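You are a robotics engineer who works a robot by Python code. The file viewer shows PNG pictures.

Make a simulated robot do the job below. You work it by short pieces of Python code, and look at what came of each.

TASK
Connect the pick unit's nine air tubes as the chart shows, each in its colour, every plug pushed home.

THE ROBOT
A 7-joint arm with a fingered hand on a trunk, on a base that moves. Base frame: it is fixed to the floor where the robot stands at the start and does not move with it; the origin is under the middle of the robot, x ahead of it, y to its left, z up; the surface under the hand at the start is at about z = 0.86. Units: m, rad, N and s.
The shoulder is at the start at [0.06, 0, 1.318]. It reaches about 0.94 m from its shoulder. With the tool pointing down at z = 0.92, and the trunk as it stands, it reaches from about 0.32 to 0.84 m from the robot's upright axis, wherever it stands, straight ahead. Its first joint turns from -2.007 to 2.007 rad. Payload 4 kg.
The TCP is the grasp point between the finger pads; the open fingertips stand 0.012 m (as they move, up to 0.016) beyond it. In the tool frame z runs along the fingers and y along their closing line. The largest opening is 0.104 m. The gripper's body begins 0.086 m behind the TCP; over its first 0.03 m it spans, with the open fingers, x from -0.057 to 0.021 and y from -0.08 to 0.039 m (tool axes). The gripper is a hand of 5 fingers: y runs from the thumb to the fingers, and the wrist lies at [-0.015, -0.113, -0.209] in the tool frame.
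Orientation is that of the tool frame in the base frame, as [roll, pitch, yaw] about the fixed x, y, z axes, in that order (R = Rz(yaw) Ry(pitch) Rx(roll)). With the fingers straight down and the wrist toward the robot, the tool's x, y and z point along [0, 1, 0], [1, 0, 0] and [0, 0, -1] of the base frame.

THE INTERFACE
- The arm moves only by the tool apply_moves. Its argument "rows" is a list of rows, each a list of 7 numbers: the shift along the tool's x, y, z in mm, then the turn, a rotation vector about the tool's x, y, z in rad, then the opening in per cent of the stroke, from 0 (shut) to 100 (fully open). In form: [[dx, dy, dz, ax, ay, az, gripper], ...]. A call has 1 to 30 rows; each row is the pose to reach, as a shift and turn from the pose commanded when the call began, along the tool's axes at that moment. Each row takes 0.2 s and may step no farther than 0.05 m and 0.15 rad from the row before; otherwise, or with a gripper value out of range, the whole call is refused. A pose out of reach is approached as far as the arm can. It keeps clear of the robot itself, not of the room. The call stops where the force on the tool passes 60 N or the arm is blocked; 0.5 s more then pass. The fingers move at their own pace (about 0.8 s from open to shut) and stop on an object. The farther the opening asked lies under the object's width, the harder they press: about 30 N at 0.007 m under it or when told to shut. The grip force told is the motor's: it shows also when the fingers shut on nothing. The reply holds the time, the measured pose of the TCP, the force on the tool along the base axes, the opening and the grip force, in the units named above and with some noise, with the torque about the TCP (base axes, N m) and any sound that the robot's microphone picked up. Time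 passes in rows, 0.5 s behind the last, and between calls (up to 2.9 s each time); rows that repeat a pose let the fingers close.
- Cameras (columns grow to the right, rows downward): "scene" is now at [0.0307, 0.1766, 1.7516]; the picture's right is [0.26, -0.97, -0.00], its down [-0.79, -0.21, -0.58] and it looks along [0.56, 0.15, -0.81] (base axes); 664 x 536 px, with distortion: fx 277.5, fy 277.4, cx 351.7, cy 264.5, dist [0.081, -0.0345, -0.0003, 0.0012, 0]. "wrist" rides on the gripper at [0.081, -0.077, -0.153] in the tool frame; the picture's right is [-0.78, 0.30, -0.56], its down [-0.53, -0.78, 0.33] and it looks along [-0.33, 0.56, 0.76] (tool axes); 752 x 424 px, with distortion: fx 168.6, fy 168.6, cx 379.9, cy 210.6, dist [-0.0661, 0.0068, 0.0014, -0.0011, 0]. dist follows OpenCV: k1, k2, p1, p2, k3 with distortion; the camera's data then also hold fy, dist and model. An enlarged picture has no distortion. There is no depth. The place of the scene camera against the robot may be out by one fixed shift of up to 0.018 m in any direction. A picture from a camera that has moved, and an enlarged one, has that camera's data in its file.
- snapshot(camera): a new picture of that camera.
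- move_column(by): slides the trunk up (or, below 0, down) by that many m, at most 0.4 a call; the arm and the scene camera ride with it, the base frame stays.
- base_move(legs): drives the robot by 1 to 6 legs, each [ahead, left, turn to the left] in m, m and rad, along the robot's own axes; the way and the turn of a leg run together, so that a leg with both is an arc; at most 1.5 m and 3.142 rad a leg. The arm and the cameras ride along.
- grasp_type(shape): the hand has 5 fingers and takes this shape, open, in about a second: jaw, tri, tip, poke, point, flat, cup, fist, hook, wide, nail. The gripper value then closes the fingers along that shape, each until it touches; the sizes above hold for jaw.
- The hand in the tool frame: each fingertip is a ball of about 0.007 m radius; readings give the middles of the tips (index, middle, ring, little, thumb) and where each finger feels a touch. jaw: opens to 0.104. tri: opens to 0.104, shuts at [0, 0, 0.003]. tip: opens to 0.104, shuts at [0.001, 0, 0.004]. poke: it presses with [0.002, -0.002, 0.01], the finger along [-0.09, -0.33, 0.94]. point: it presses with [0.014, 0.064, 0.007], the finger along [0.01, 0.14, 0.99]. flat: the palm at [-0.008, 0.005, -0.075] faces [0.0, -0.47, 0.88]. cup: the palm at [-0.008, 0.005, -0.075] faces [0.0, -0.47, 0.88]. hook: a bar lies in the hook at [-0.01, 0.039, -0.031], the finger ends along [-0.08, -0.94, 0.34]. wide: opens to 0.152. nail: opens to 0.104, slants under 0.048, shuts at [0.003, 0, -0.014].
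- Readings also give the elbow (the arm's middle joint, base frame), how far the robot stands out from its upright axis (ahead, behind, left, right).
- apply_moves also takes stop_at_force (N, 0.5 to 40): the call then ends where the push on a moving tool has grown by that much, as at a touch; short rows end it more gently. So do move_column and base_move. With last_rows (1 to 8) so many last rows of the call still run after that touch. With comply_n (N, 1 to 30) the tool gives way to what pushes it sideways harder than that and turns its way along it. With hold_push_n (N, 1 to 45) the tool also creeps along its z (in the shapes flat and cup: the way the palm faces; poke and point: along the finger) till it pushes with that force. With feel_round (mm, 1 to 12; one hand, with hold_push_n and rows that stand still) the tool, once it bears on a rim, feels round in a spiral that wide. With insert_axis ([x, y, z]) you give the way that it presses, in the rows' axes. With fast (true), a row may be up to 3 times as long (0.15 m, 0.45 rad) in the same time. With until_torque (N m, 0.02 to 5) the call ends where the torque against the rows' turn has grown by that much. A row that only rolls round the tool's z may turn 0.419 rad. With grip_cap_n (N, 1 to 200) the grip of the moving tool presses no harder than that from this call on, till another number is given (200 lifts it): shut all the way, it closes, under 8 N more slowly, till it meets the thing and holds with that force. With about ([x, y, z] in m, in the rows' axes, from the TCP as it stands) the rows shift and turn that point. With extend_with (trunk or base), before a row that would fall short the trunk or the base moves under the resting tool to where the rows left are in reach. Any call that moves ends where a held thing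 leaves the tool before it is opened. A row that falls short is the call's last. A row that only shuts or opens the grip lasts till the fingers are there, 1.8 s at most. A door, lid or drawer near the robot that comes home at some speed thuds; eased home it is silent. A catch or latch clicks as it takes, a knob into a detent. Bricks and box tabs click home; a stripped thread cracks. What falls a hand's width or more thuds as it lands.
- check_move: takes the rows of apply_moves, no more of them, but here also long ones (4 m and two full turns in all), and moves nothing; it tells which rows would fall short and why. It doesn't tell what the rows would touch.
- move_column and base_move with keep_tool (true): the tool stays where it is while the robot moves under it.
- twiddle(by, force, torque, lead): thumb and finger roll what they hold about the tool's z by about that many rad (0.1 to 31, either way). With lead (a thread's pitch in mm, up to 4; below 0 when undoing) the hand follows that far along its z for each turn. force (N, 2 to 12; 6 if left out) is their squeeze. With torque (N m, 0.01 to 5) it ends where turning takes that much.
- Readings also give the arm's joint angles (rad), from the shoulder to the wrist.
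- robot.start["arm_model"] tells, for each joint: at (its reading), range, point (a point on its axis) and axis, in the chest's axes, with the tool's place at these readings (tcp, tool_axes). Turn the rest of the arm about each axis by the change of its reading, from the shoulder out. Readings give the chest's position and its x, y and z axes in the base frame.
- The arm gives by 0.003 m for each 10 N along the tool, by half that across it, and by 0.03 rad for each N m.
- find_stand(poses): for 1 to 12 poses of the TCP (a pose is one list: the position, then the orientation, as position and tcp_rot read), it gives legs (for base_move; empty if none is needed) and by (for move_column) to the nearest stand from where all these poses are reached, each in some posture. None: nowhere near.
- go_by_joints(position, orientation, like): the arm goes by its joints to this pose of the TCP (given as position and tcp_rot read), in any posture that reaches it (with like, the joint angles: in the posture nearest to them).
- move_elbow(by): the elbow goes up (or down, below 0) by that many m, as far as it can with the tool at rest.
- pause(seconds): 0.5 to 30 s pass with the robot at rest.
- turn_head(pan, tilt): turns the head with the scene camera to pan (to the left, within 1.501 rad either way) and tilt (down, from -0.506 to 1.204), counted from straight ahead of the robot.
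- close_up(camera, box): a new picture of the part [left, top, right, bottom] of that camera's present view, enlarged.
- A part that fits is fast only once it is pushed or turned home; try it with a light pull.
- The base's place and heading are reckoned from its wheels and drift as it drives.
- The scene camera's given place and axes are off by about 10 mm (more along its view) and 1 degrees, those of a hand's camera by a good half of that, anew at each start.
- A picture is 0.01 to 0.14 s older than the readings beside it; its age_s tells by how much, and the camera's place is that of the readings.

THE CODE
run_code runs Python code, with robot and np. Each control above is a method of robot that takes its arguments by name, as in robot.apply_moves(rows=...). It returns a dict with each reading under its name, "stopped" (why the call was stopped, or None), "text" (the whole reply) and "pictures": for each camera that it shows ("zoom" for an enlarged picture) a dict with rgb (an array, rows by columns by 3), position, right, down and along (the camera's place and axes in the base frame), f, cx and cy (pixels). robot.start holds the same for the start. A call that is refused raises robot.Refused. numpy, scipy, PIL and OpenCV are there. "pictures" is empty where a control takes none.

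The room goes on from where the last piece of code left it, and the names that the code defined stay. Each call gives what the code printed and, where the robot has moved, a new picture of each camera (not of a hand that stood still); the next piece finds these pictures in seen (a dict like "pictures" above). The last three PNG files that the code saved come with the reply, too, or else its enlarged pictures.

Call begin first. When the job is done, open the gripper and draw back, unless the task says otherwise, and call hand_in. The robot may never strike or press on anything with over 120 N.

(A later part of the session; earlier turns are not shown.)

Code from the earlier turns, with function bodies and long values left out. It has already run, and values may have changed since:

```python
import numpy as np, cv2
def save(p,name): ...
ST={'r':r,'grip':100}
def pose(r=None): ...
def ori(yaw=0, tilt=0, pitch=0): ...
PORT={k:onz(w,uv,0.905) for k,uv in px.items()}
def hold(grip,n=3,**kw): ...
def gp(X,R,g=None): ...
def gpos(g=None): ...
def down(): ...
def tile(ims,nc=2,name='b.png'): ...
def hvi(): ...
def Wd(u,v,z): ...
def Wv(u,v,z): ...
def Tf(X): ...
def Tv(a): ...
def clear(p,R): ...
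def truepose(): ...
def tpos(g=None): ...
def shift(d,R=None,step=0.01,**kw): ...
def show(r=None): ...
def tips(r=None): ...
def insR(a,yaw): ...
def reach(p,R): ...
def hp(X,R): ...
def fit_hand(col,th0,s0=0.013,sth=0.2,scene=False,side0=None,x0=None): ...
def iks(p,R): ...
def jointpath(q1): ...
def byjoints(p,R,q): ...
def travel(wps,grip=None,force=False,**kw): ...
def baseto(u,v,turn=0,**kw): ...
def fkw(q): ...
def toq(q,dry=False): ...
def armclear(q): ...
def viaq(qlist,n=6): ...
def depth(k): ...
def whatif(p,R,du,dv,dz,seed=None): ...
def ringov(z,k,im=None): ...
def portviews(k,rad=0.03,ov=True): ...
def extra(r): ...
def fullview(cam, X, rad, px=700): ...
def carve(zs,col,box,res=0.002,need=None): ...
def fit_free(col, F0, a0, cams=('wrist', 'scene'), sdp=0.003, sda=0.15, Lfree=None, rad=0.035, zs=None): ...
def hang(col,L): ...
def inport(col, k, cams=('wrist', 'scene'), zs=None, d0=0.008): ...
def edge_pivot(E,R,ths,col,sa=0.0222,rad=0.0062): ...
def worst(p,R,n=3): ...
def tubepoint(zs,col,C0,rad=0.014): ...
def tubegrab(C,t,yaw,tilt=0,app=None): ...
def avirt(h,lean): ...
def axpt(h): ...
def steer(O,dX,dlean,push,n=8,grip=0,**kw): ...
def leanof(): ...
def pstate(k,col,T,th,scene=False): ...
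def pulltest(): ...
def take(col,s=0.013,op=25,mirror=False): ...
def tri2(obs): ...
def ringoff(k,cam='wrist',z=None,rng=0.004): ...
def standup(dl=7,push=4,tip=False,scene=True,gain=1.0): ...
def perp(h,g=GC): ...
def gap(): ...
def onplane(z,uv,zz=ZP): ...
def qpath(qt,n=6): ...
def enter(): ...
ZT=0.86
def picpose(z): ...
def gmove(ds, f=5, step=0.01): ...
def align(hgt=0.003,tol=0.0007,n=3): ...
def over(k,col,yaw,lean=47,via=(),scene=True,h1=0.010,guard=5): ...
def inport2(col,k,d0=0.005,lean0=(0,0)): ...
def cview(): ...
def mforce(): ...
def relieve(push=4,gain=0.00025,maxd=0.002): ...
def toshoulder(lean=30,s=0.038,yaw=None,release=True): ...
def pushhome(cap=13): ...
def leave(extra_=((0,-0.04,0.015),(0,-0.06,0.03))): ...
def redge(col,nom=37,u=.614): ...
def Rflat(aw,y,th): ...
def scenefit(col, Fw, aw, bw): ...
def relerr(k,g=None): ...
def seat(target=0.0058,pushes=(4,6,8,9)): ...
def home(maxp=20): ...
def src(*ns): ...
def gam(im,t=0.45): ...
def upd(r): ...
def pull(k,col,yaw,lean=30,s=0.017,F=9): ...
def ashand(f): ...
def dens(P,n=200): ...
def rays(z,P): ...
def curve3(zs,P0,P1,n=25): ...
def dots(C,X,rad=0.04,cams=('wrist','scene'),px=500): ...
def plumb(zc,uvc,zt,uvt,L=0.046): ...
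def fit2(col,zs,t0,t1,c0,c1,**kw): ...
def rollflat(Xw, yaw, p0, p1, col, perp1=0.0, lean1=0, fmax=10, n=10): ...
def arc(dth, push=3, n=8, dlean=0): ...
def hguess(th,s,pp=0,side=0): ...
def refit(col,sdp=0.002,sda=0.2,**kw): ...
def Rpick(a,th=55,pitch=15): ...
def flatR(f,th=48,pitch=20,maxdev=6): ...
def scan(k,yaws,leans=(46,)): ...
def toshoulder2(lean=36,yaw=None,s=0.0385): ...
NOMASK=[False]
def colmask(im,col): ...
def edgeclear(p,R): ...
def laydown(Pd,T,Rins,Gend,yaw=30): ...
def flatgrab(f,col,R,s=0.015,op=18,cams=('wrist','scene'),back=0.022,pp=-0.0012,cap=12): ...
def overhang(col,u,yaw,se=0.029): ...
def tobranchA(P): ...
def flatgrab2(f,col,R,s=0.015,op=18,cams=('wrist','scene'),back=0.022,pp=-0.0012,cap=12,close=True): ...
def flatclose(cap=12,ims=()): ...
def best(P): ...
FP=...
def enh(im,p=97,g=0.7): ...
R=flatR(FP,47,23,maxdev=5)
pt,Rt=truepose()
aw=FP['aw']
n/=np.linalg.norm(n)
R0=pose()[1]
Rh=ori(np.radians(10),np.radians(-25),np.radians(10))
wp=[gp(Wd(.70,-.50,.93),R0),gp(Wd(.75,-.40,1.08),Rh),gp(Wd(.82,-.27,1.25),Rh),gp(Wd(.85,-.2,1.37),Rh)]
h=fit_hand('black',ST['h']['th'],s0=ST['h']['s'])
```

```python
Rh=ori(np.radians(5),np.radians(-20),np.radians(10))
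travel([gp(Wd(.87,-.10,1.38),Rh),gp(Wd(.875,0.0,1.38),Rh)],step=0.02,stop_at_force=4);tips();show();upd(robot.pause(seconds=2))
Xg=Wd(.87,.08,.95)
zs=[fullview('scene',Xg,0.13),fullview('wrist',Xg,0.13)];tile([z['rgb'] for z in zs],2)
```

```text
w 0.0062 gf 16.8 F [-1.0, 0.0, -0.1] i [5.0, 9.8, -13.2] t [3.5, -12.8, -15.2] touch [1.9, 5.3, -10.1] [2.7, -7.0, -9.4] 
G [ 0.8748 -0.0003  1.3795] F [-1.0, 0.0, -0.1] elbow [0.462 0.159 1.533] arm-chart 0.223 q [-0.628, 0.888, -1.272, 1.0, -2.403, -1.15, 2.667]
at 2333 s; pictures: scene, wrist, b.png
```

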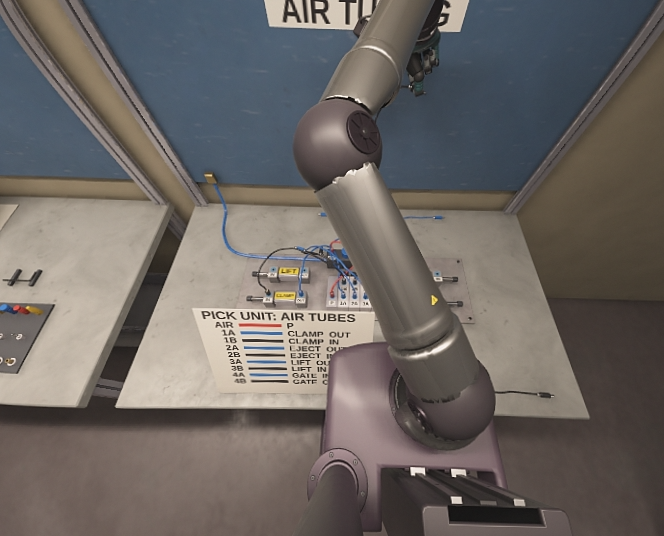

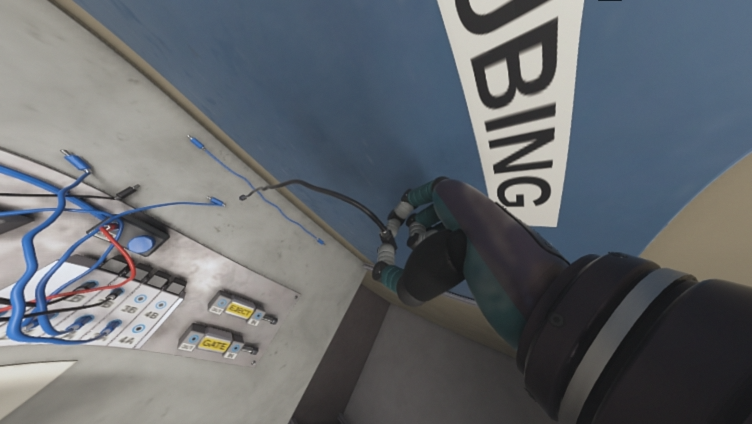

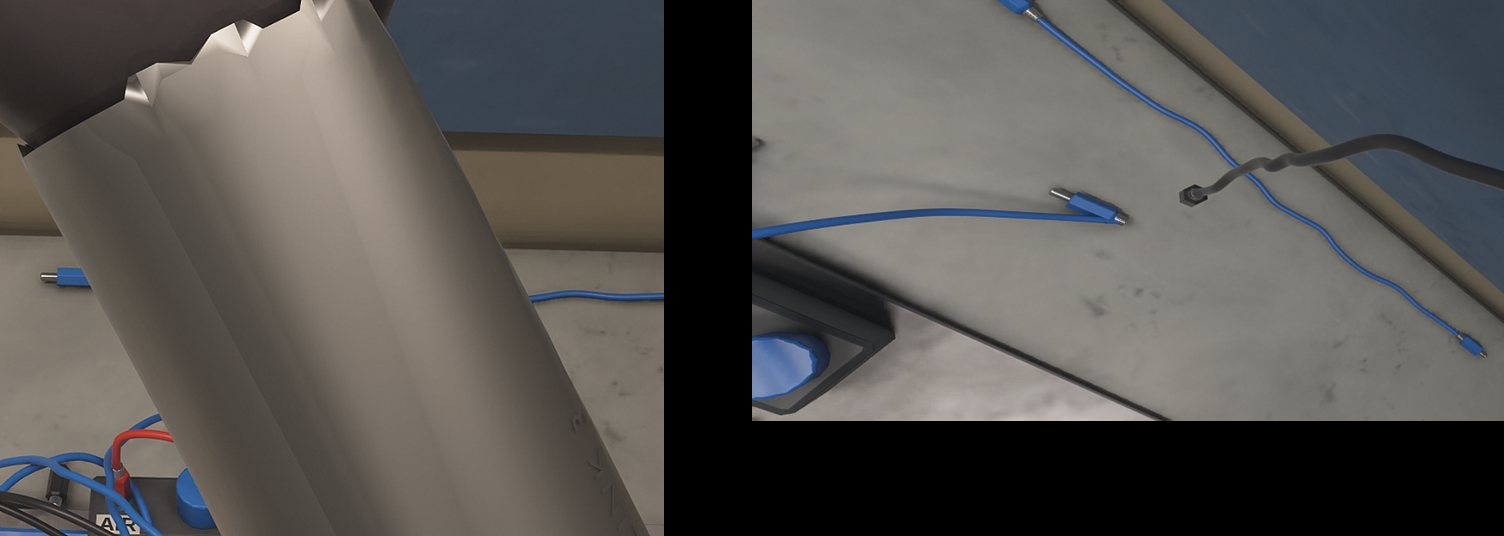

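```python
print('lower plug',[onplane(zs[1],(1191-752,196),zz).round(3) for zz in (.92,.96)])
r=upd(robot.move_elbow(by=.12));show();tips()
for u,v,z in ((.87,.22,1.38),(.87,.22,1.28),(.85,.22,1.28)):
    for p in (10,25):
        P=gp(Wd(u,v,z),ori(np.radians(5),np.radians(-20),np.radians(p)));print(u,v,z,p,round(reach(*P),3),[np.round(q,2).tolist() for q in iks(*P)][:4])
```

```text
lower plug [array([0.883, 0.09 , 0.92 ]), array([0.878, 0.092, 0.96 ])]
G [0.8749 0.0001 1.3795] F [0.1, 0.5, -0.8] elbow [0.446 0.113 1.572] arm-chart 0.225 q [-0.51, 0.731, -0.862, 1.0, -2.808, -1.058, 2.84] 
w 0.0062 gf 16.8 F [0.1, 0.5, -0.8] i [5.0, 9.8, -13.2] t [3.5, -12.8, -15.2] touch [2.1, 4.7, -9.8] [1.6, -6.1, -10.1] 
0.87 0.22 1.38 10 0.667 [[-0.56, 0.85, -0.3, 0.62, -0.23, 1.33, 0.24], [-0.4, 0.84, 0.17, 0.62, -0.62, 1.37, 0.35], [-0.44, 0.84, 0.04, 0.62, 2.63, -1.36, -2.82]]
0.87 0.22 1.38 25 0.722 []
0.87 0.22 1.28 10 0.633 [[-0.56, 0.86, -0.23, 0.89, -0.33, 1.08, 0.38], [-0.39, 0.85, 0.15, 0.89, -0.66, 1.14, 0.5], [-0.43, 0.85, 0.06, 0.89, 2.56, -1.12, -2.67]]
0.87 0.22 1.28 25 0.689 [[-0.46, 1.12, -0.17, 0.36, -0.24, 1.57, 0.26], [-0.39, 1.12, 0.25, 0.36, -0.62, 1.6, 0.33], [-0.42, 1.12, 0.06, 0.36, 2.69, -1.58, -2.84], [-0.56, 1.16, -0.73, 0.36, -2.86, -1.57, -2.97]]
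0.85 0.22 1.28 10 0.616 [[-0.6, 0.8, -0.25, 0.99, -0.33, 1.04, 0.41], [-0.38, 0.79, 0.18, 0.99, -0.68, 1.11, 0.55], [-0.44, 0.79, 0.06, 0.99, 2.55, -1.09, -2.62]]
0.85 0.22 1.28 25 0.672 [[-0.49, 1.01, -0.14, 0.57, -0.28, 1.48, 0.31], [-0.4, 1.01, 0.17, 0.57, -0.54, 1.51, 0.38], [-0.43, 1.0, 0.05, 0.57, 2.7, -1.49, -2.79], [-0.65, 1.08, -0.76, 0.57, -2.86, -1.48, -2.99]]
at 2335 s; pictures: scene, wrist
```

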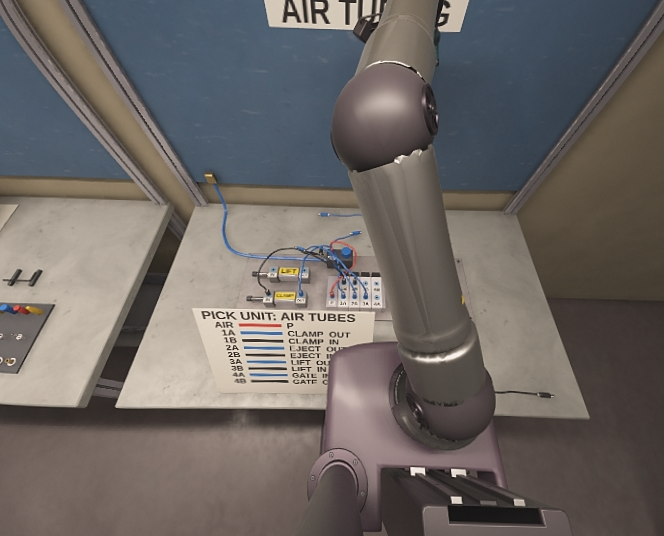

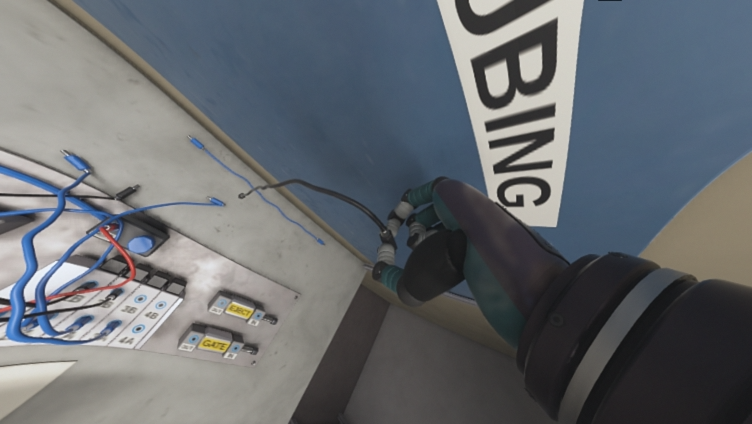

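```python
def brA(P):
    S=[q for q in iks(*P) if q[5]<0 and q[4]<0.5]
    return [np.round(q,2).tolist() for q in sorted(S,key=lambda q:abs(q[2]))[:2]]
for u,v,z in ((.87,.0,1.36),(.87,.20,1.34),(.87,.20,1.24)):
    for yaw,t,p in ((5,10,0),(20,10,0),(20,15,-10),(35,0,0)):
        P=gp(Wd(u,v,z),ori(np.radians(yaw),np.radians(t),np.radians(p)));print(u,v,z,(yaw,t,p),round(reach(*P),3),clear(*P)['wall'],brA(P))
```

```text
0.87 0.0 1.36 (5, 10, 0) 0.574 0.042 [[-0.01, 0.54, -0.21, 1.22, -2.62, -0.83, 2.74]]
0.87 0.0 1.36 (20, 10, 0) 0.595 0.044 [[0.08, 0.61, -0.14, 1.11, -2.51, -0.99, 2.44]]
0.87 0.0 1.36 (20, 15, -10) 0.564 0.047 [[0.14, 0.56, -0.11, 1.27, -2.25, -0.85, 2.25]]
0.87 0.0 1.36 (35, 0, 0) 0.602 0.041 [[0.04, 0.63, -0.19, 1.07, -2.49, -1.04, 2.15]]
0.87 0.2 1.34 (5, 10, 0) 0.58 0.042 []
0.87 0.2 1.34 (20, 10, 0) 0.592 0.044 [[-0.3, 0.64, -0.17, 1.13, -2.68, -0.8, 2.82]]
0.87 0.2 1.34 (20, 15, -10) 0.555 0.047 [[-0.26, 0.57, -0.13, 1.32, -2.41, -0.57, 2.6]]
0.87 0.2 1.34 (35, 0, 0) 0.602 0.041 [[-0.34, 0.66, -0.23, 1.07, -2.63, -0.86, 2.51]]
0.87 0.2 1.24 (5, 10, 0) 0.551 0.042 [[-0.49, 0.72, -0.37, 1.33, -2.59, -0.5, 3.0]]
0.87 0.2 1.24 (20, 10, 0) 0.563 0.044 [[-0.29, 0.73, -0.14, 1.27, -2.55, -0.58, 2.66]]
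0.87 0.2 1.24 (20, 15, -10) 0.529 0.047 [[-0.22, 0.68, -0.07, 1.43, -2.1, -0.39, 2.24]]
0.87 0.2 1.24 (35, 0, 0) 0.572 0.041 [[-0.33, 0.75, -0.19, 1.23, -2.53, -0.64, 2.36]]
at 2335 s; pictures: none, as the robot has not moved
```

```python
Rh=ori(np.radians(15),np.radians(12),np.radians(-12))
print(brA(gp(Wd(.87,.19,1.35),Rh)))
travel([gp(Wd(.87,0.0,1.36),Rh),gp(Wd(.87,.19,1.35),Rh)],step=0.02,stop_at_force=4);tips();show();upd(robot.pause(seconds=2))
h=fit_hand('black',ST['h']['th'],s0=ST['h']['s']);ST['h']=h;print(np.round(perp(h),4))
Xg=Wd(.86,.30,.95)
zs=[fullview('scene',Xg,0.13),fullview('wrist',Xg,0.13)];tile([z['rgb'] for z in zs],2)
```

```text
[[-0.33, 0.52, -0.19, 1.37, -2.5, -0.47, 2.73]]
w 0.0056 gf 17.5 F [-0.3, -1.0, 0.0] i [3.7, 10.8, -13.3] t [5.1, -11.4, -14.4] touch [4.2, 5.9, -12.8] [4.3, -6.2, -15.3] 
G [0.8706 0.1903 1.3513] F [-0.3, -1.0, 0.0] elbow [0.399 0.115 1.603] arm-chart 0.224 q [-0.632, 0.586, -0.661, 1.37, -2.101, -0.604, 2.503] 
hand fit: s 14.7 theta 64.1 side 4.4 roll 8.8 off [0.  0.1 0. ] tip [-19.1   1.1  -2.8] score 342 spread 0.2mm 
[0.0004 0.0135 0.0006]
at 2350 s; pictures: scene, wrist, b.png
```

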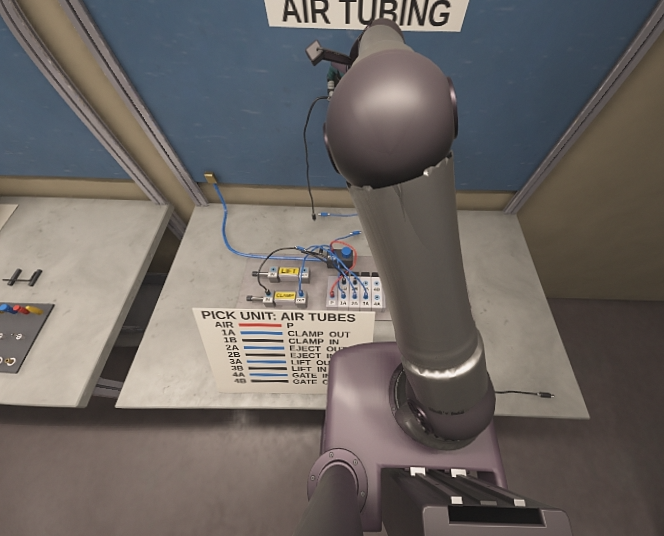

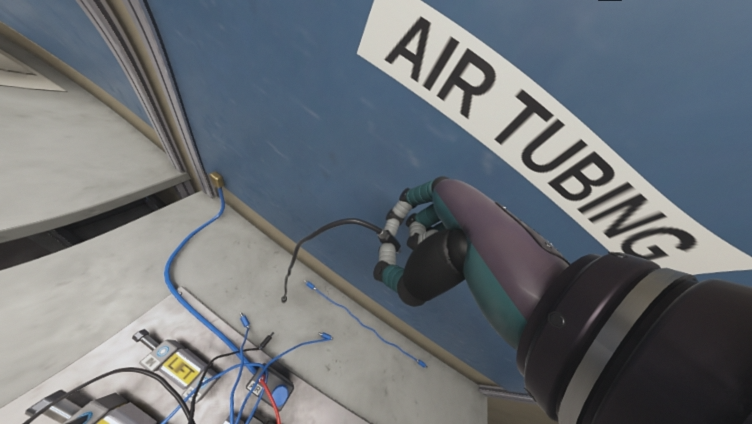

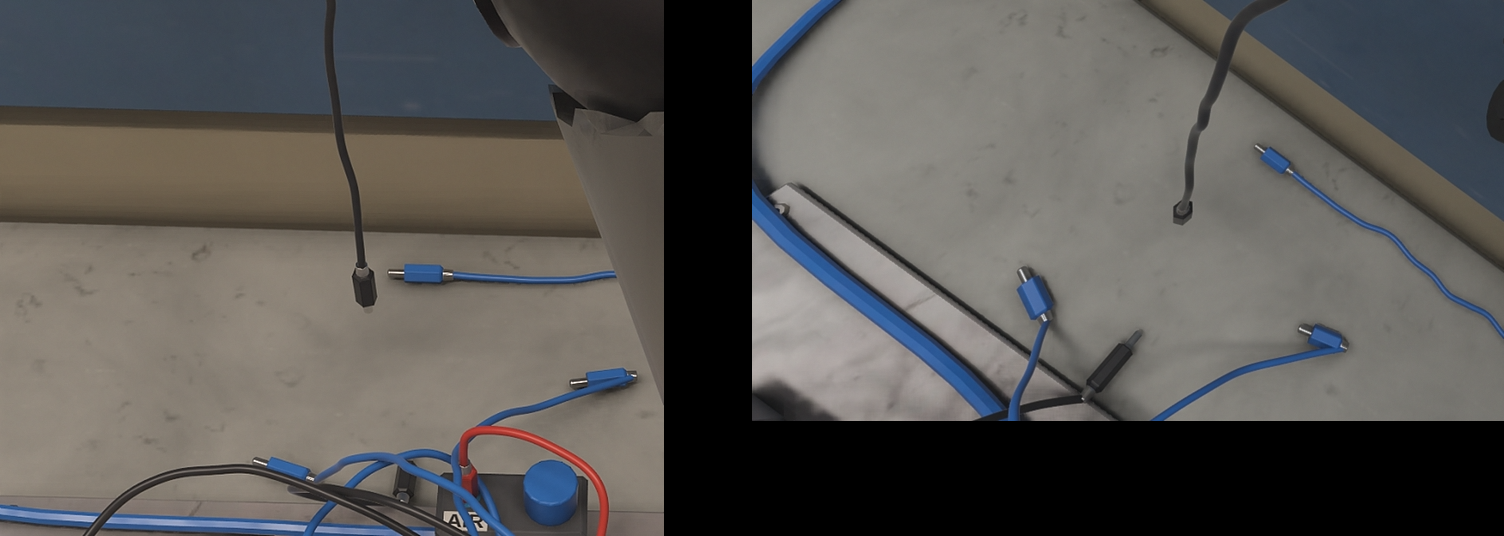

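```python
Pd=tri2([(zs[0],(366,292)),(zs[1],(1182-752,214))]);G=gpos();print('lower plug centre',Tf(Pd),'G',Tf(G))
dz=Pd[2]-0.024-ZT;print('drop',dz)
R1=ori(np.radians(15),np.radians(5),np.radians(-8))
g1=Tf(G)+[0.005,0.02,-dz-0.004]
wp=[gp(Wd(*g1),R1),gp(Wd(g1[0]-.02,g1[1]-.03,g1[2]-.04),R1),gp(Wd(.76,.10,1.14),ori(np.radians(5),np.radians(5),0))]
print([brA(p) for p in wp])
travel(wp,step=0.02,stop_at_force=4);tips();show()
h=fit_hand('black',ST['h']['th'],s0=ST['h']['s']);ST['h']=h;print(np.round(perp(h),4))
scan('B3',(0,10,20),(46,))
z=fullview('scene',Wd(.75,.2,.95),0.22);save(z['rgb'],'a.png')
```

```text
lower plug centre [0.8392 0.2769 0.9558] G [0.8706 0.1903 1.3512]
drop 0.07177949500328906
[[[-0.44, 0.65, -0.26, 1.36, -2.63, -0.4, 2.82]], [[-0.37, 0.63, -0.21, 1.51, -2.4, -0.29, 2.53]], [[-0.22, 0.58, -0.11, 1.88, -1.87, -0.1, 1.99]]]
w 0.0058 gf 17.1 F [0.3, 0.4, -0.3] i [2.9, 8.8, -12.6] t [2.8, -10.4, -15.2] touch [2.5, 5.9, -14.5] [2.8, -7.6, -14.9] 
G [0.7602 0.1014 1.1398] F [0.3, 0.4, -0.3] elbow [0.425 0.075 1.601] arm-chart 0.224 q [-0.391, 0.599, -0.309, 1.881, -1.707, -0.178, 1.904] 
hand fit: s 14.3 theta 66.4 side -0.2 roll 6.6 off [0.1 0.1 0.2] tip [-21.2  -0.8  -3.2] score 436 spread 0.3mm 
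[0.0003 0.015  0.0009]
0 46 ins -0.002 -0.007 0.054 | shoulder 0.027 -0.003 0.051
10 46 ins 0.003 -0.008 0.066 | shoulder 0.027 0.002 0.054
20 46 ins 0.005 -0.002 0.08 | shoulder 0.027 0.008 0.06
at 2363 s; pictures: scene, wrist, a.png
```

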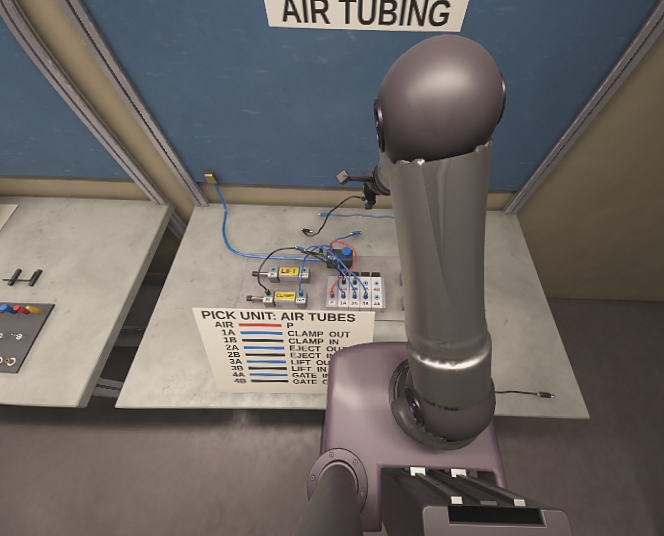

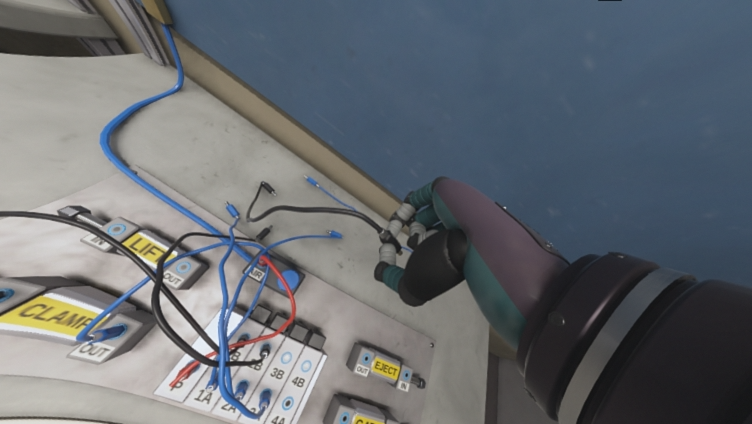

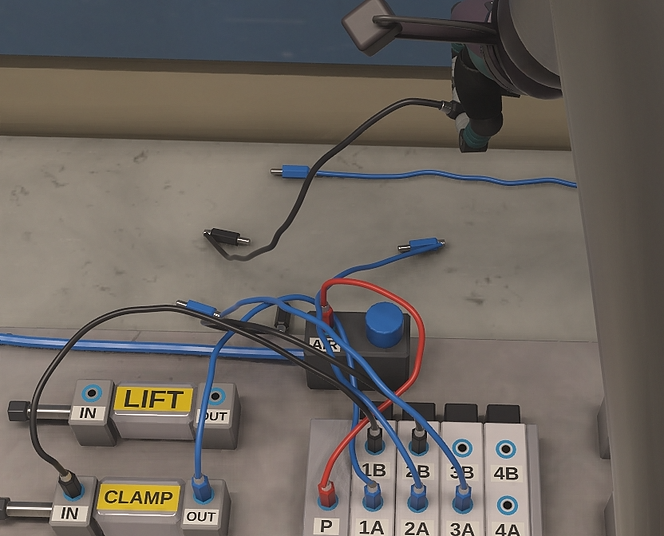

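```python
scan('B3',(25,30,35,40,50),(46,))
h=ST['h']
wp=[gp(Wd(.70,.03,1.08),ori(np.radians(5),np.radians(15),0)),gp(Wd(.63,.015,1.0),ori(np.radians(10),np.radians(20),0))]
travel(wp,step=0.02,stop_at_force=4);tips();show()
h=fit_hand('black',ST['h']['th'],s0=ST['h']['s'],scene=True);ST['h']=h;print(np.round(perp(h),4));tile([enh(i) for i in h['ims']],4)
z=fullview('scene',Wd(.72,.15,.95),0.2);save(z['rgb'],'a.png')
```

```text
25 46 ins 0.005 0.001 0.088 | shoulder 0.027 0.011 0.065
30 46 ins 0.005 0.005 0.096 | shoulder 0.027 0.015 0.071
35 46 ins 0.005 0.006 0.104 | shoulder 0.027 0.015 0.077
40 46 ins 0.006 0.004 0.112 | shoulder 0.027 0.014 0.083
50 46 ins 0.009 0.002 0.128 | shoulder 0.027 0.011 0.097
w 0.0058 gf 17.0 F [0.8, 0.9, -0.8] i [4.6, 9.1, -14.1] t [1.9, -11.2, -14.8] touch [2.6, 5.5, -13.5] [3.7, -7.4, -14.4] 
G [0.629  0.0157 1.0004] F [0.8, 0.9, -0.8] elbow [0.529 0.011 1.513] arm-chart 0.135 q [-0.047, 0.955, -0.344, 2.161, -0.962, -0.902, 0.848] 
hand fit: s 14.5 theta 66.7 side 0.1 roll 5.7 off [0.1 0.1 0.2] tip [-21.   -0.9  -3.8] score 757 spread 0.6mm [0.6 0.3]
[-0.      0.0147  0.0006]
at 2373 s; pictures: scene, wrist, b.png, a.png
```

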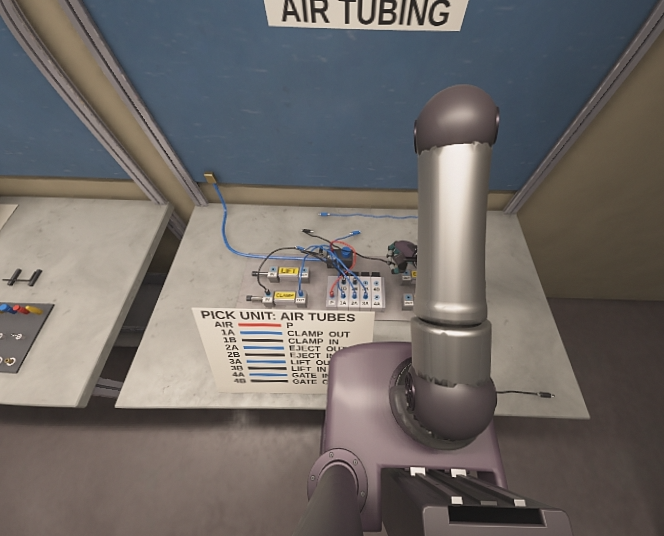

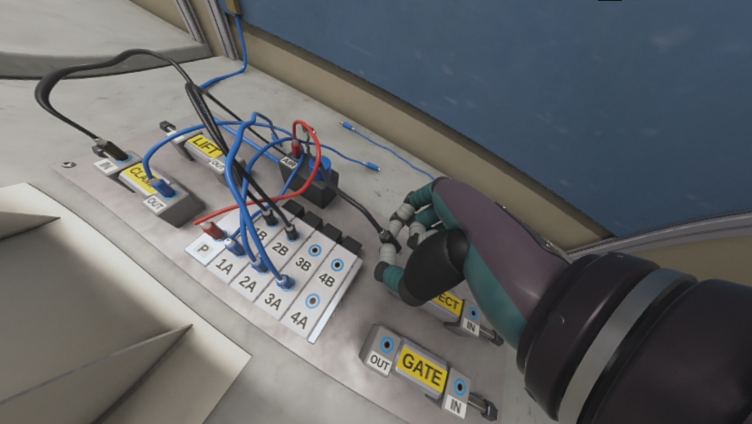

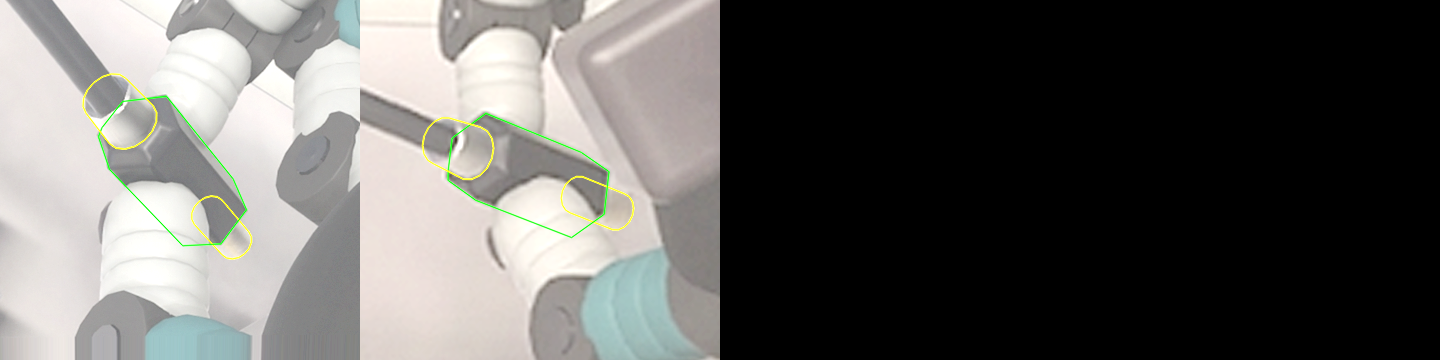

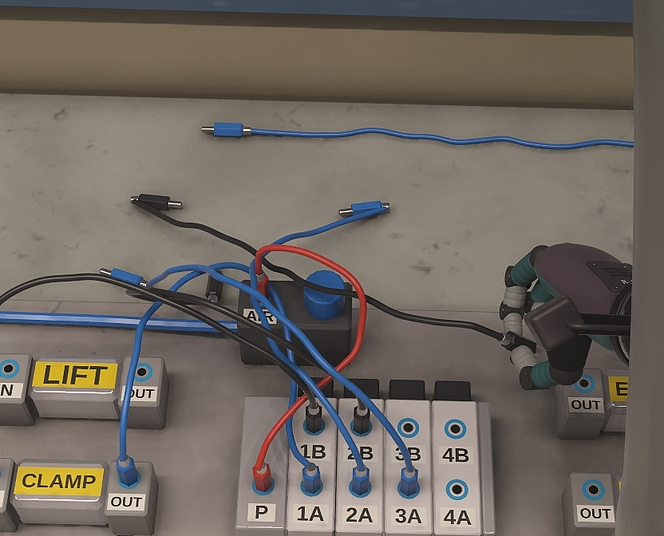

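```python
scan('B3',(33,),(46,50))
h=ST['h'];R=insR(avirt(h,np.radians(50)),np.radians(33))
print(clear(*hp(PORT['B3']+[0,0,-0.002],R)))
over('B3','black',33,50,via=[(Wd(.61,.03,.97),None),(Wd(.60,.07,.945),None)],h1=.009,guard=3.5)
```

```text
33 46 ins 0.005 0.006 0.101 | shoulder 0.027 0.016 0.074
33 50 ins 0.001 0.008 0.113 | shoulder 0.027 0.016 0.074
{'chart': 0.112, 'wall': 0.293, 'table': 0.055, 'unit': 0.006, 'plugs': 0.008}
hand fit: s 15.1 theta 67.0 side -2.7 roll 2.6 off [ 0.1 -0.4  0.2] tip [-21.5  -1.7  -3.3] score 669 spread 1.0mm [-0.7  0. ]
ring B3 wrist off mm 0.7 -0.7 score 44.2
hand fit: s 14.8 theta 67.1 side -3.0 roll 3.3 off [-0.1  0.  -0.2] tip [-21.3  -1.9  -3.5] score 688 spread 0.3mm [0.2 1.5]
ring B3 wrist off mm -0.9 -2.2 score 33.4
ring B3 scene off mm 0.4 -0.9 score 16.1
tip-ring [ 0.7 -1.2  5.2]
G [0.6001 0.0939 0.9461] F [-0.6, -0.6, -0.3] elbow [ 0.581 -0.044  1.396] arm-chart 0.162 q [0.122, 1.323, -0.18, 1.772, -1.541, -1.239, 1.122] 
{'chart': 0.112, 'wall': 0.291, 'table': 0.064, 'unit': 0.014, 'plugs': 0.011}
at 2387 s; pictures: scene, wrist, b.png
```

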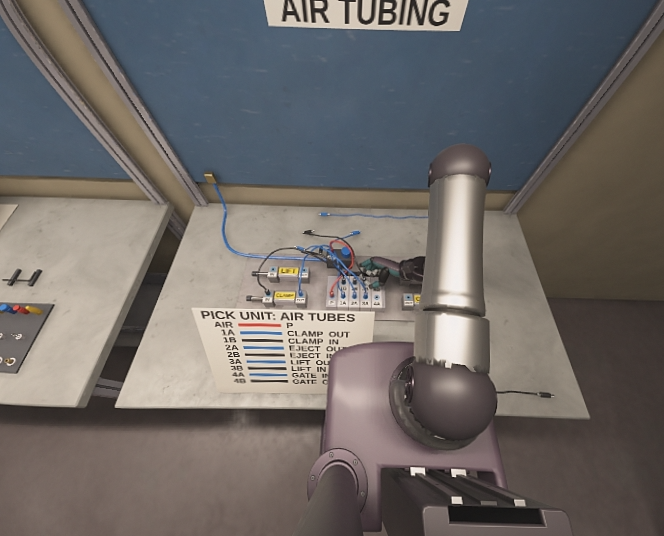

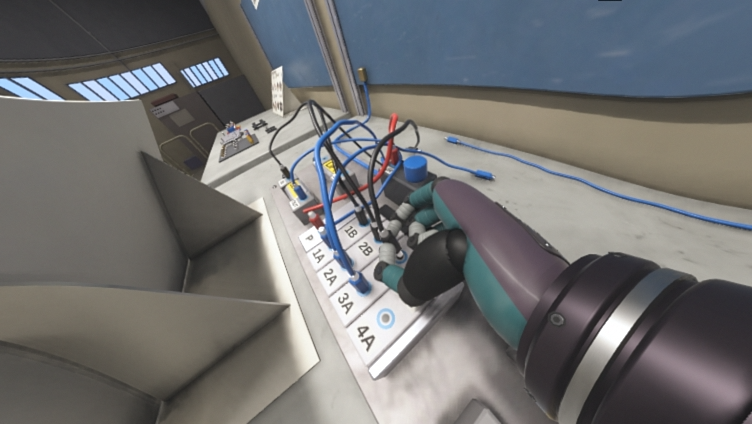

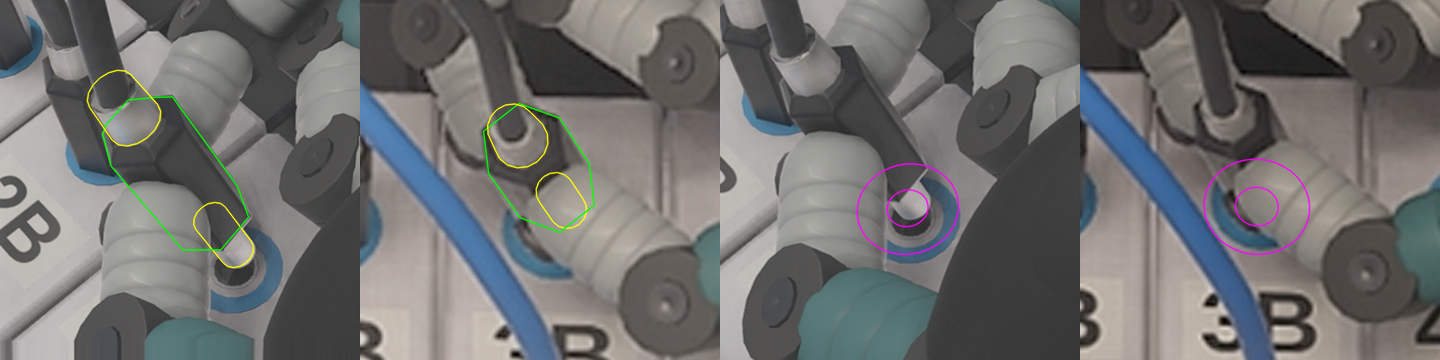

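```python
e=enter()
h=pstate('B3','black',ST['T'],ST['h']['th'],scene=True);print(np.round(perp(h),4));tile(h['ims']+portviews('B3'),4)
```

```text
ring B3 wrist off mm -1.0 -2.2 score 33.2
ring B3 scene off mm 0.6 -0.8 score 11.9
tip-ring [ 0.9 -1.1  5.3]
ring B3 wrist off mm 0.0 -1.2 score 36.8
ring B3 scene off mm -3.9 4.3 score 10.7
tip-ring [1.1 1.  2.6]
ring B3 wrist off mm 0.0 -1.8 score 41.6
ring B3 scene off mm -3.8 4.3 score 9.3
tip-ring [-1.  -0.5  3.5]
ring B3 wrist off mm 0.6 -1.0 score 36.9
ring B3 scene off mm -4.4 3.9 score 10.0
tip-ring [0.1 0.  2.8]

ring B3 wrist off mm 1.1 -0.9 score 38.8
ring B3 scene off mm -3.6 4.4 score 10.3
tip-ring [ 0.3  1.  -3.1] by arm -3.8 [ 0.7 -0.4  4.3]
hand fit: s 14.6 theta 66.6 side -2.3 roll -2.0 off [-0.1  0.4 -0.1] tip [-20.4  -2.2  -5. ] score 697 spread 0.1mm [ 0.2 -0.7]
 lean 49.7 plug axis [ 0.167 -0.237 -0.957] incl 16.9 tip-T [ 0.3  0.4 -1.5] O-T [-4.2  6.7 23.9] F [ 0.7 -0.4  4.3] unit 0.006
[-0.0009  0.0137  0.0003]
at 2397 s; pictures: scene, wrist, b.png
```

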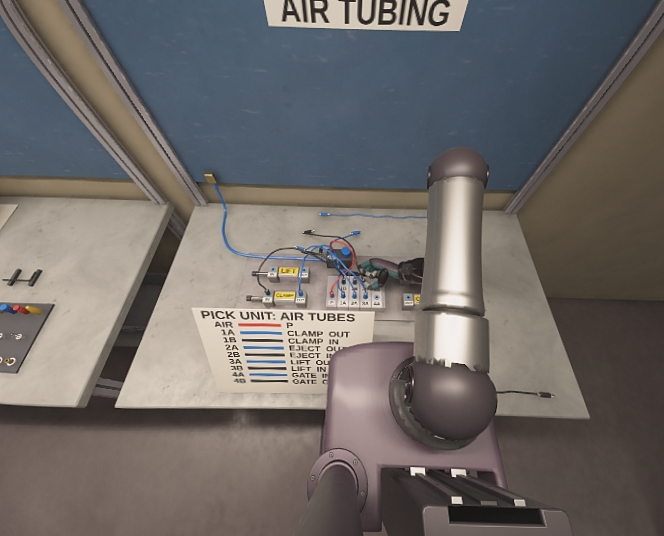

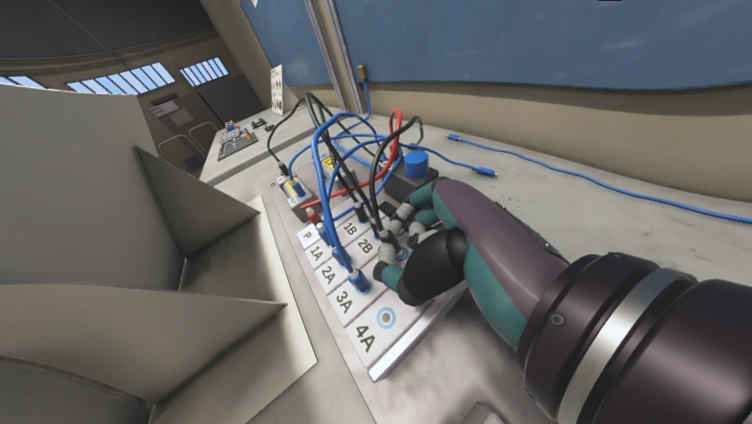

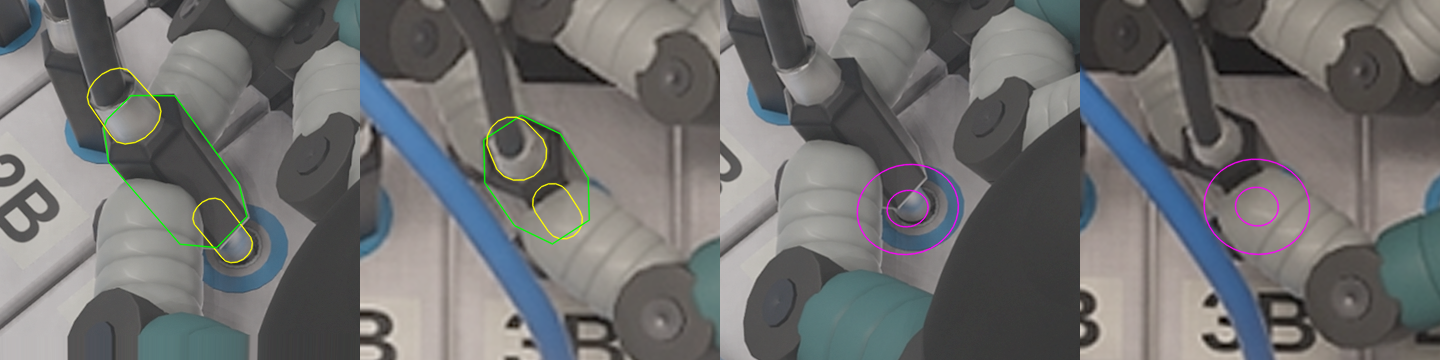

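```python
h=standup(dl=2,push=3.5,gain=.8);print(np.round(perp(h),4),gap());tile(h['ims']+portviews('B3'),4)
```

```text
steer [ 3.3 -5.3  0. ]
None []
hand fit: s 11.8 theta 55.2 side -1.9 roll 4.9 off [-1.3 -0.3 -1.9] tip [-16.   -2.1  -1.7] score 648 spread 1.4mm [-0.6  1. ]
 lean 48.0 plug axis [ 0.079 -0.097 -0.992] incl 7.2 tip-T [-1.4  1.5 -1. ] O-T [-3.3  3.9 22.6] F [-1.8  0.7  3.7] unit 0.008
[-0.0008  0.0112  0.0002] 22.313448859376265
at 2399 s; pictures: scene, wrist, b.png
```

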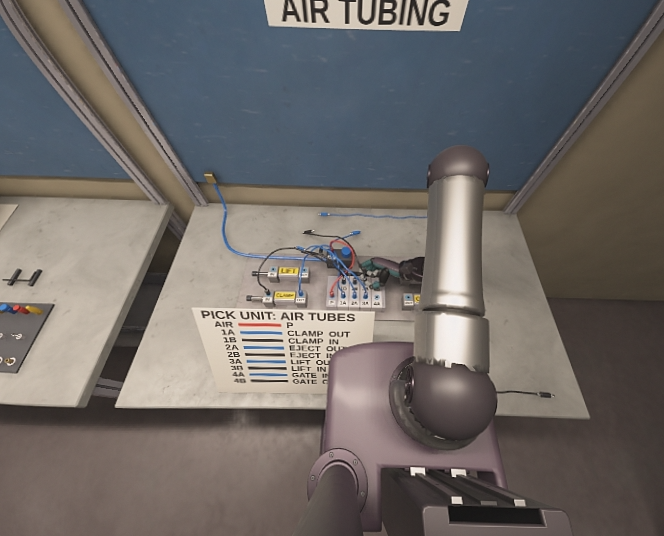

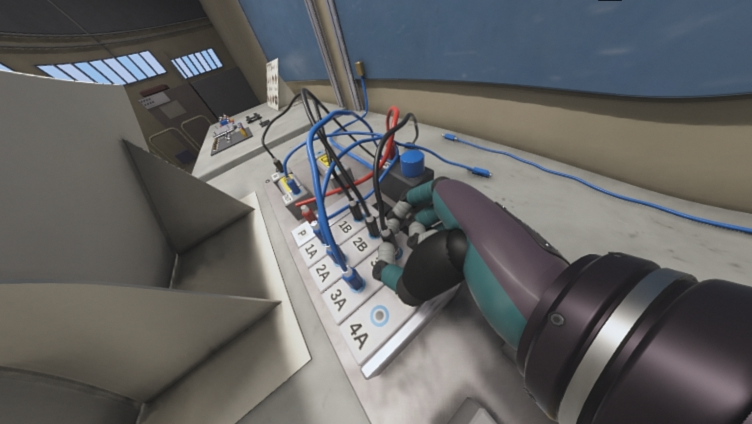

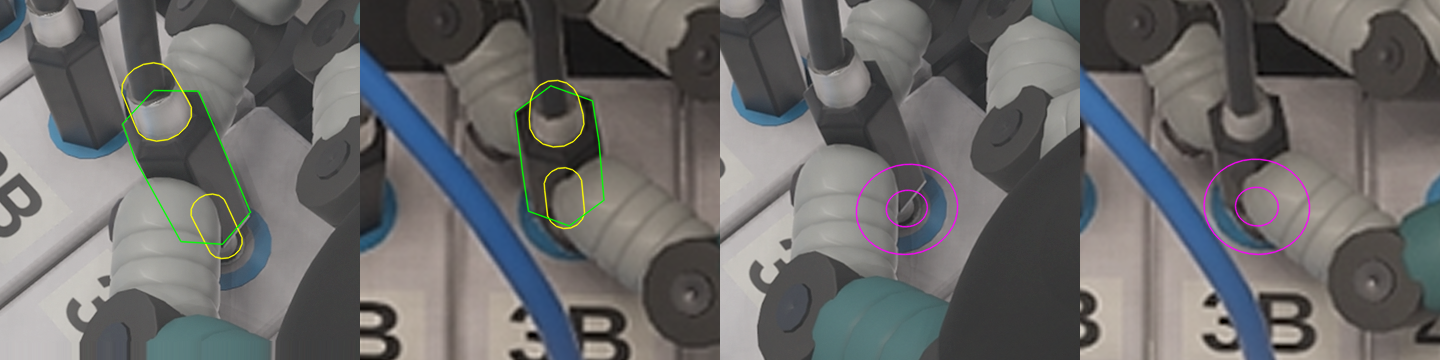

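```python
h=standup(dl=3,push=4,gain=.7,tip=True);print(np.round(perp(h),4),gap())
h=seat(target=.0075,pushes=(5,7,8,9));tile(h['ims']+portviews('B3'),4)
```

```text
steer [ 1.3 -1.6  0. ]
None []
hand fit: s 14.2 theta 51.2 side -2.5 roll 6.7 off [-0.9 -0.1 -1.1] tip [-15.7  -1.6   1.2] score 639 spread 0.5mm [-0.1  1.1]
 lean 45.2 plug axis [ 0.058 -0.086 -0.995] incl 6.0 tip-T [-1.2  0.9 -3.4] O-T [-2.7  3.1 22.7] F [-1.6  4.3  4.7] unit 0.009
[0.     0.0127 0.0009] 21.034733181098353
5 tip-T [ 1.6  1.1 -4.3] F [-1.   3.8  3.5] gap 22.4 gf 16.8
7 tip-T [ 1.7  0.3 -4.5] F [0.9 4.7 4.4] gap 21.8 gf 16.7
8 tip-T [ 1.8  0.2 -4.8] F [1.2 5.  6.9] gap 21.3 gf 16.7
9 tip-T [ 1.6  0.2 -4.9] F [1.6 5.2 7.4] gap 22.7 gf 17.3
hand fit: s 13.4 theta 48.8 side -7.7 roll 1.0 off [-0.6  0.  -0.7] tip [-15.5  -4.5   1.8] score 687 spread 1.4mm [0.2 0.4]
 lean 45.2 plug axis [-0.037 -0.099 -0.994] incl 6.1 tip-T [-1.1 -1.  -5.3] O-T [-0.2  1.6 19.9] F [0.3 5.1 8.5] unit 0.009
[-0.0004  0.0131  0.0004]
at 2404 s; pictures: scene, wrist, b.png
```

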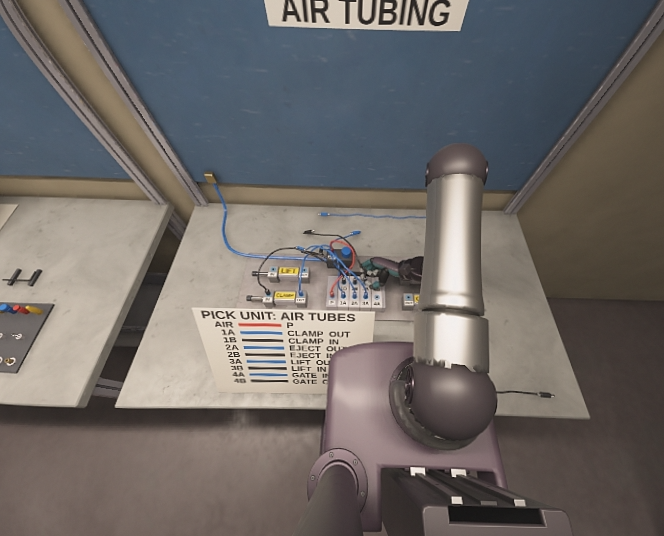

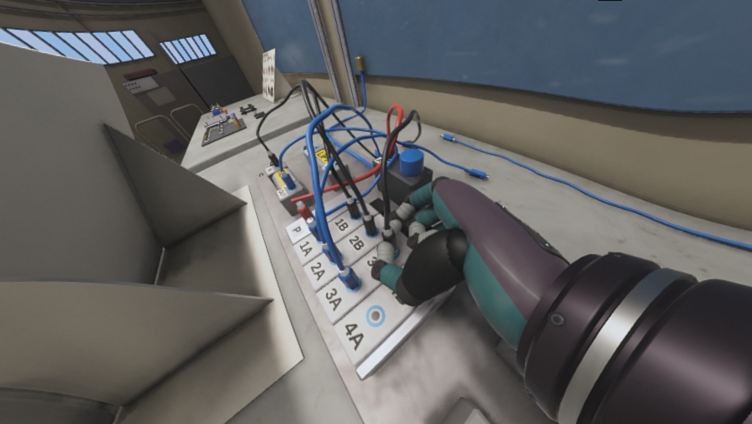

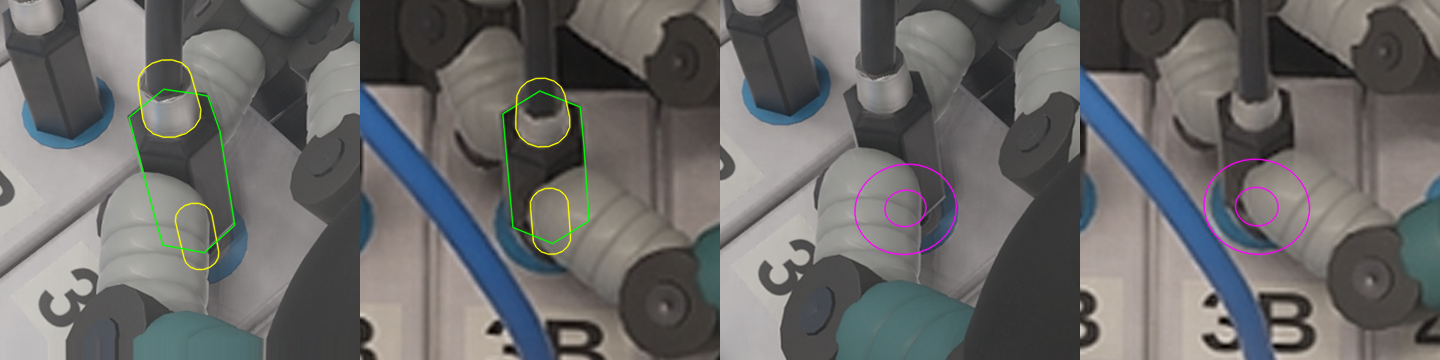

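```python
for i in range(3):
    f=mforce();d=np.array([f[0],f[1],0])*0.00018
    r=steer(axpt(ST['h']),d,0,8,n=3);r=hold(0,2,hold_push_n=8,insert_axis=down());print(Tv(mforce()).round(1),'gap %.1f'%gap(),(Tv(tpos(ST['h']['tip'])-ST['T'])*1000).round(1))
    if np.linalg.norm(mforce()[:2])<1.5: break
h=pstate('B3','black',ST['T'],np.radians(leanof()),scene=True);print(np.round(perp(h),4));tile(h['ims']+portviews('B3'),4)
```

```text
[-0.8  2.8  6.5] gap 22.0 [-1.1 -0.1 -6.7]
[-1.2  1.4  7.6] gap 22.2 [-1.3  0.4 -7. ]
[-1.1  1.8  7.4] gap 21.8 [-1.8 -0.3 -6.7]
hand fit: s 14.0 theta 50.8 side -4.9 roll 4.1 off [-0.8  0.1 -0.9] tip [-16.1  -3.4   0.6] score 663 spread 0.4mm [0.1 0.2]
 lean 45.1 plug axis [ 0.02  -0.105 -0.994] incl 6.1 tip-T [-0.2 -0.8 -6.3] O-T [-0.7  1.9 19.6] F [-0.7  1.4  9.2] unit 0.008
[-0.0009  0.0127  0.0002]
at 2409 s; pictures: scene, wrist, b.png
```

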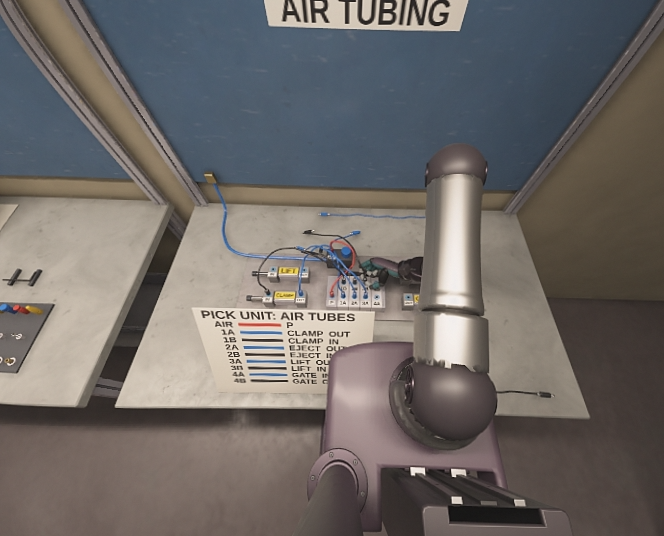

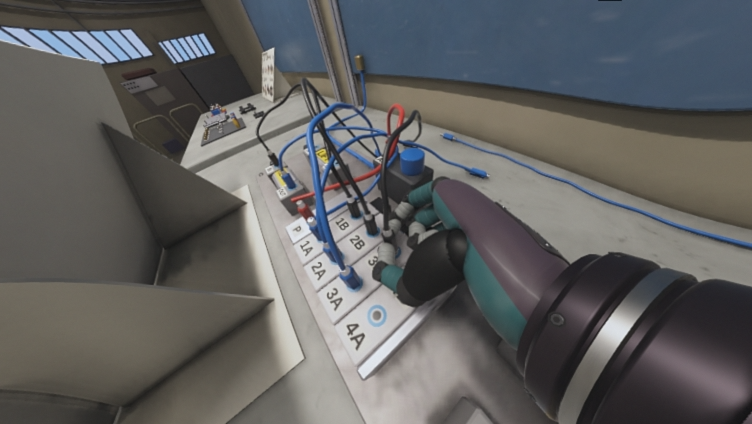

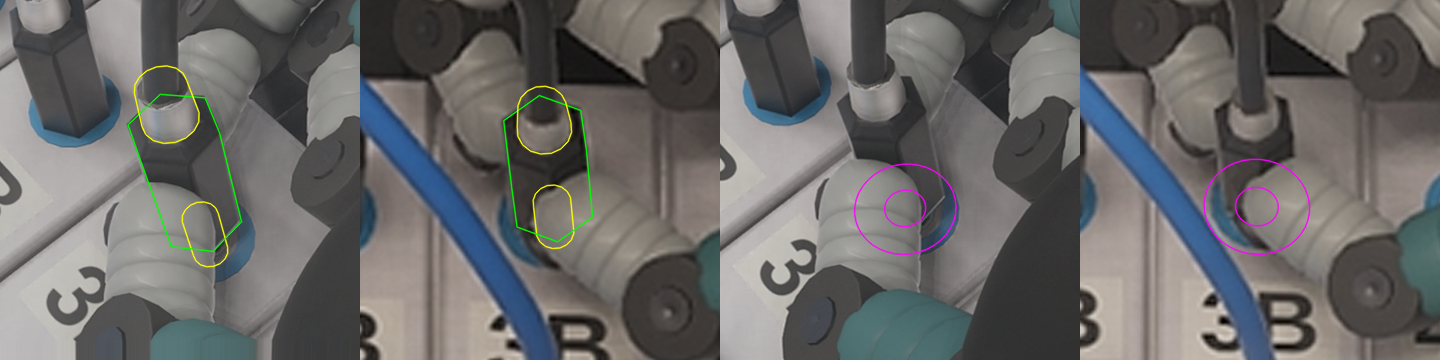

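```python
f=toshoulder2(lean=35,yaw=33);print(f['d'])
```

```text
B3 depth 7.6 mm, top leans u -0.6 v 1.2 deg, roll -3, off [ 0.5 -0.2] score 634
{'chart': 0.081, 'wall': 0.292, 'table': 0.09, 'unit': 0.035, 'plugs': 0.018}
B3 depth 6.9 mm, top leans u 0.6 v 1.1 deg, roll -6, off [ 0.5 -0.4] score 495
corr [ 1.4 -0.1 -0.3]
0.006944106502905333
at 2415 s; pictures: scene, wrist, a.png
```

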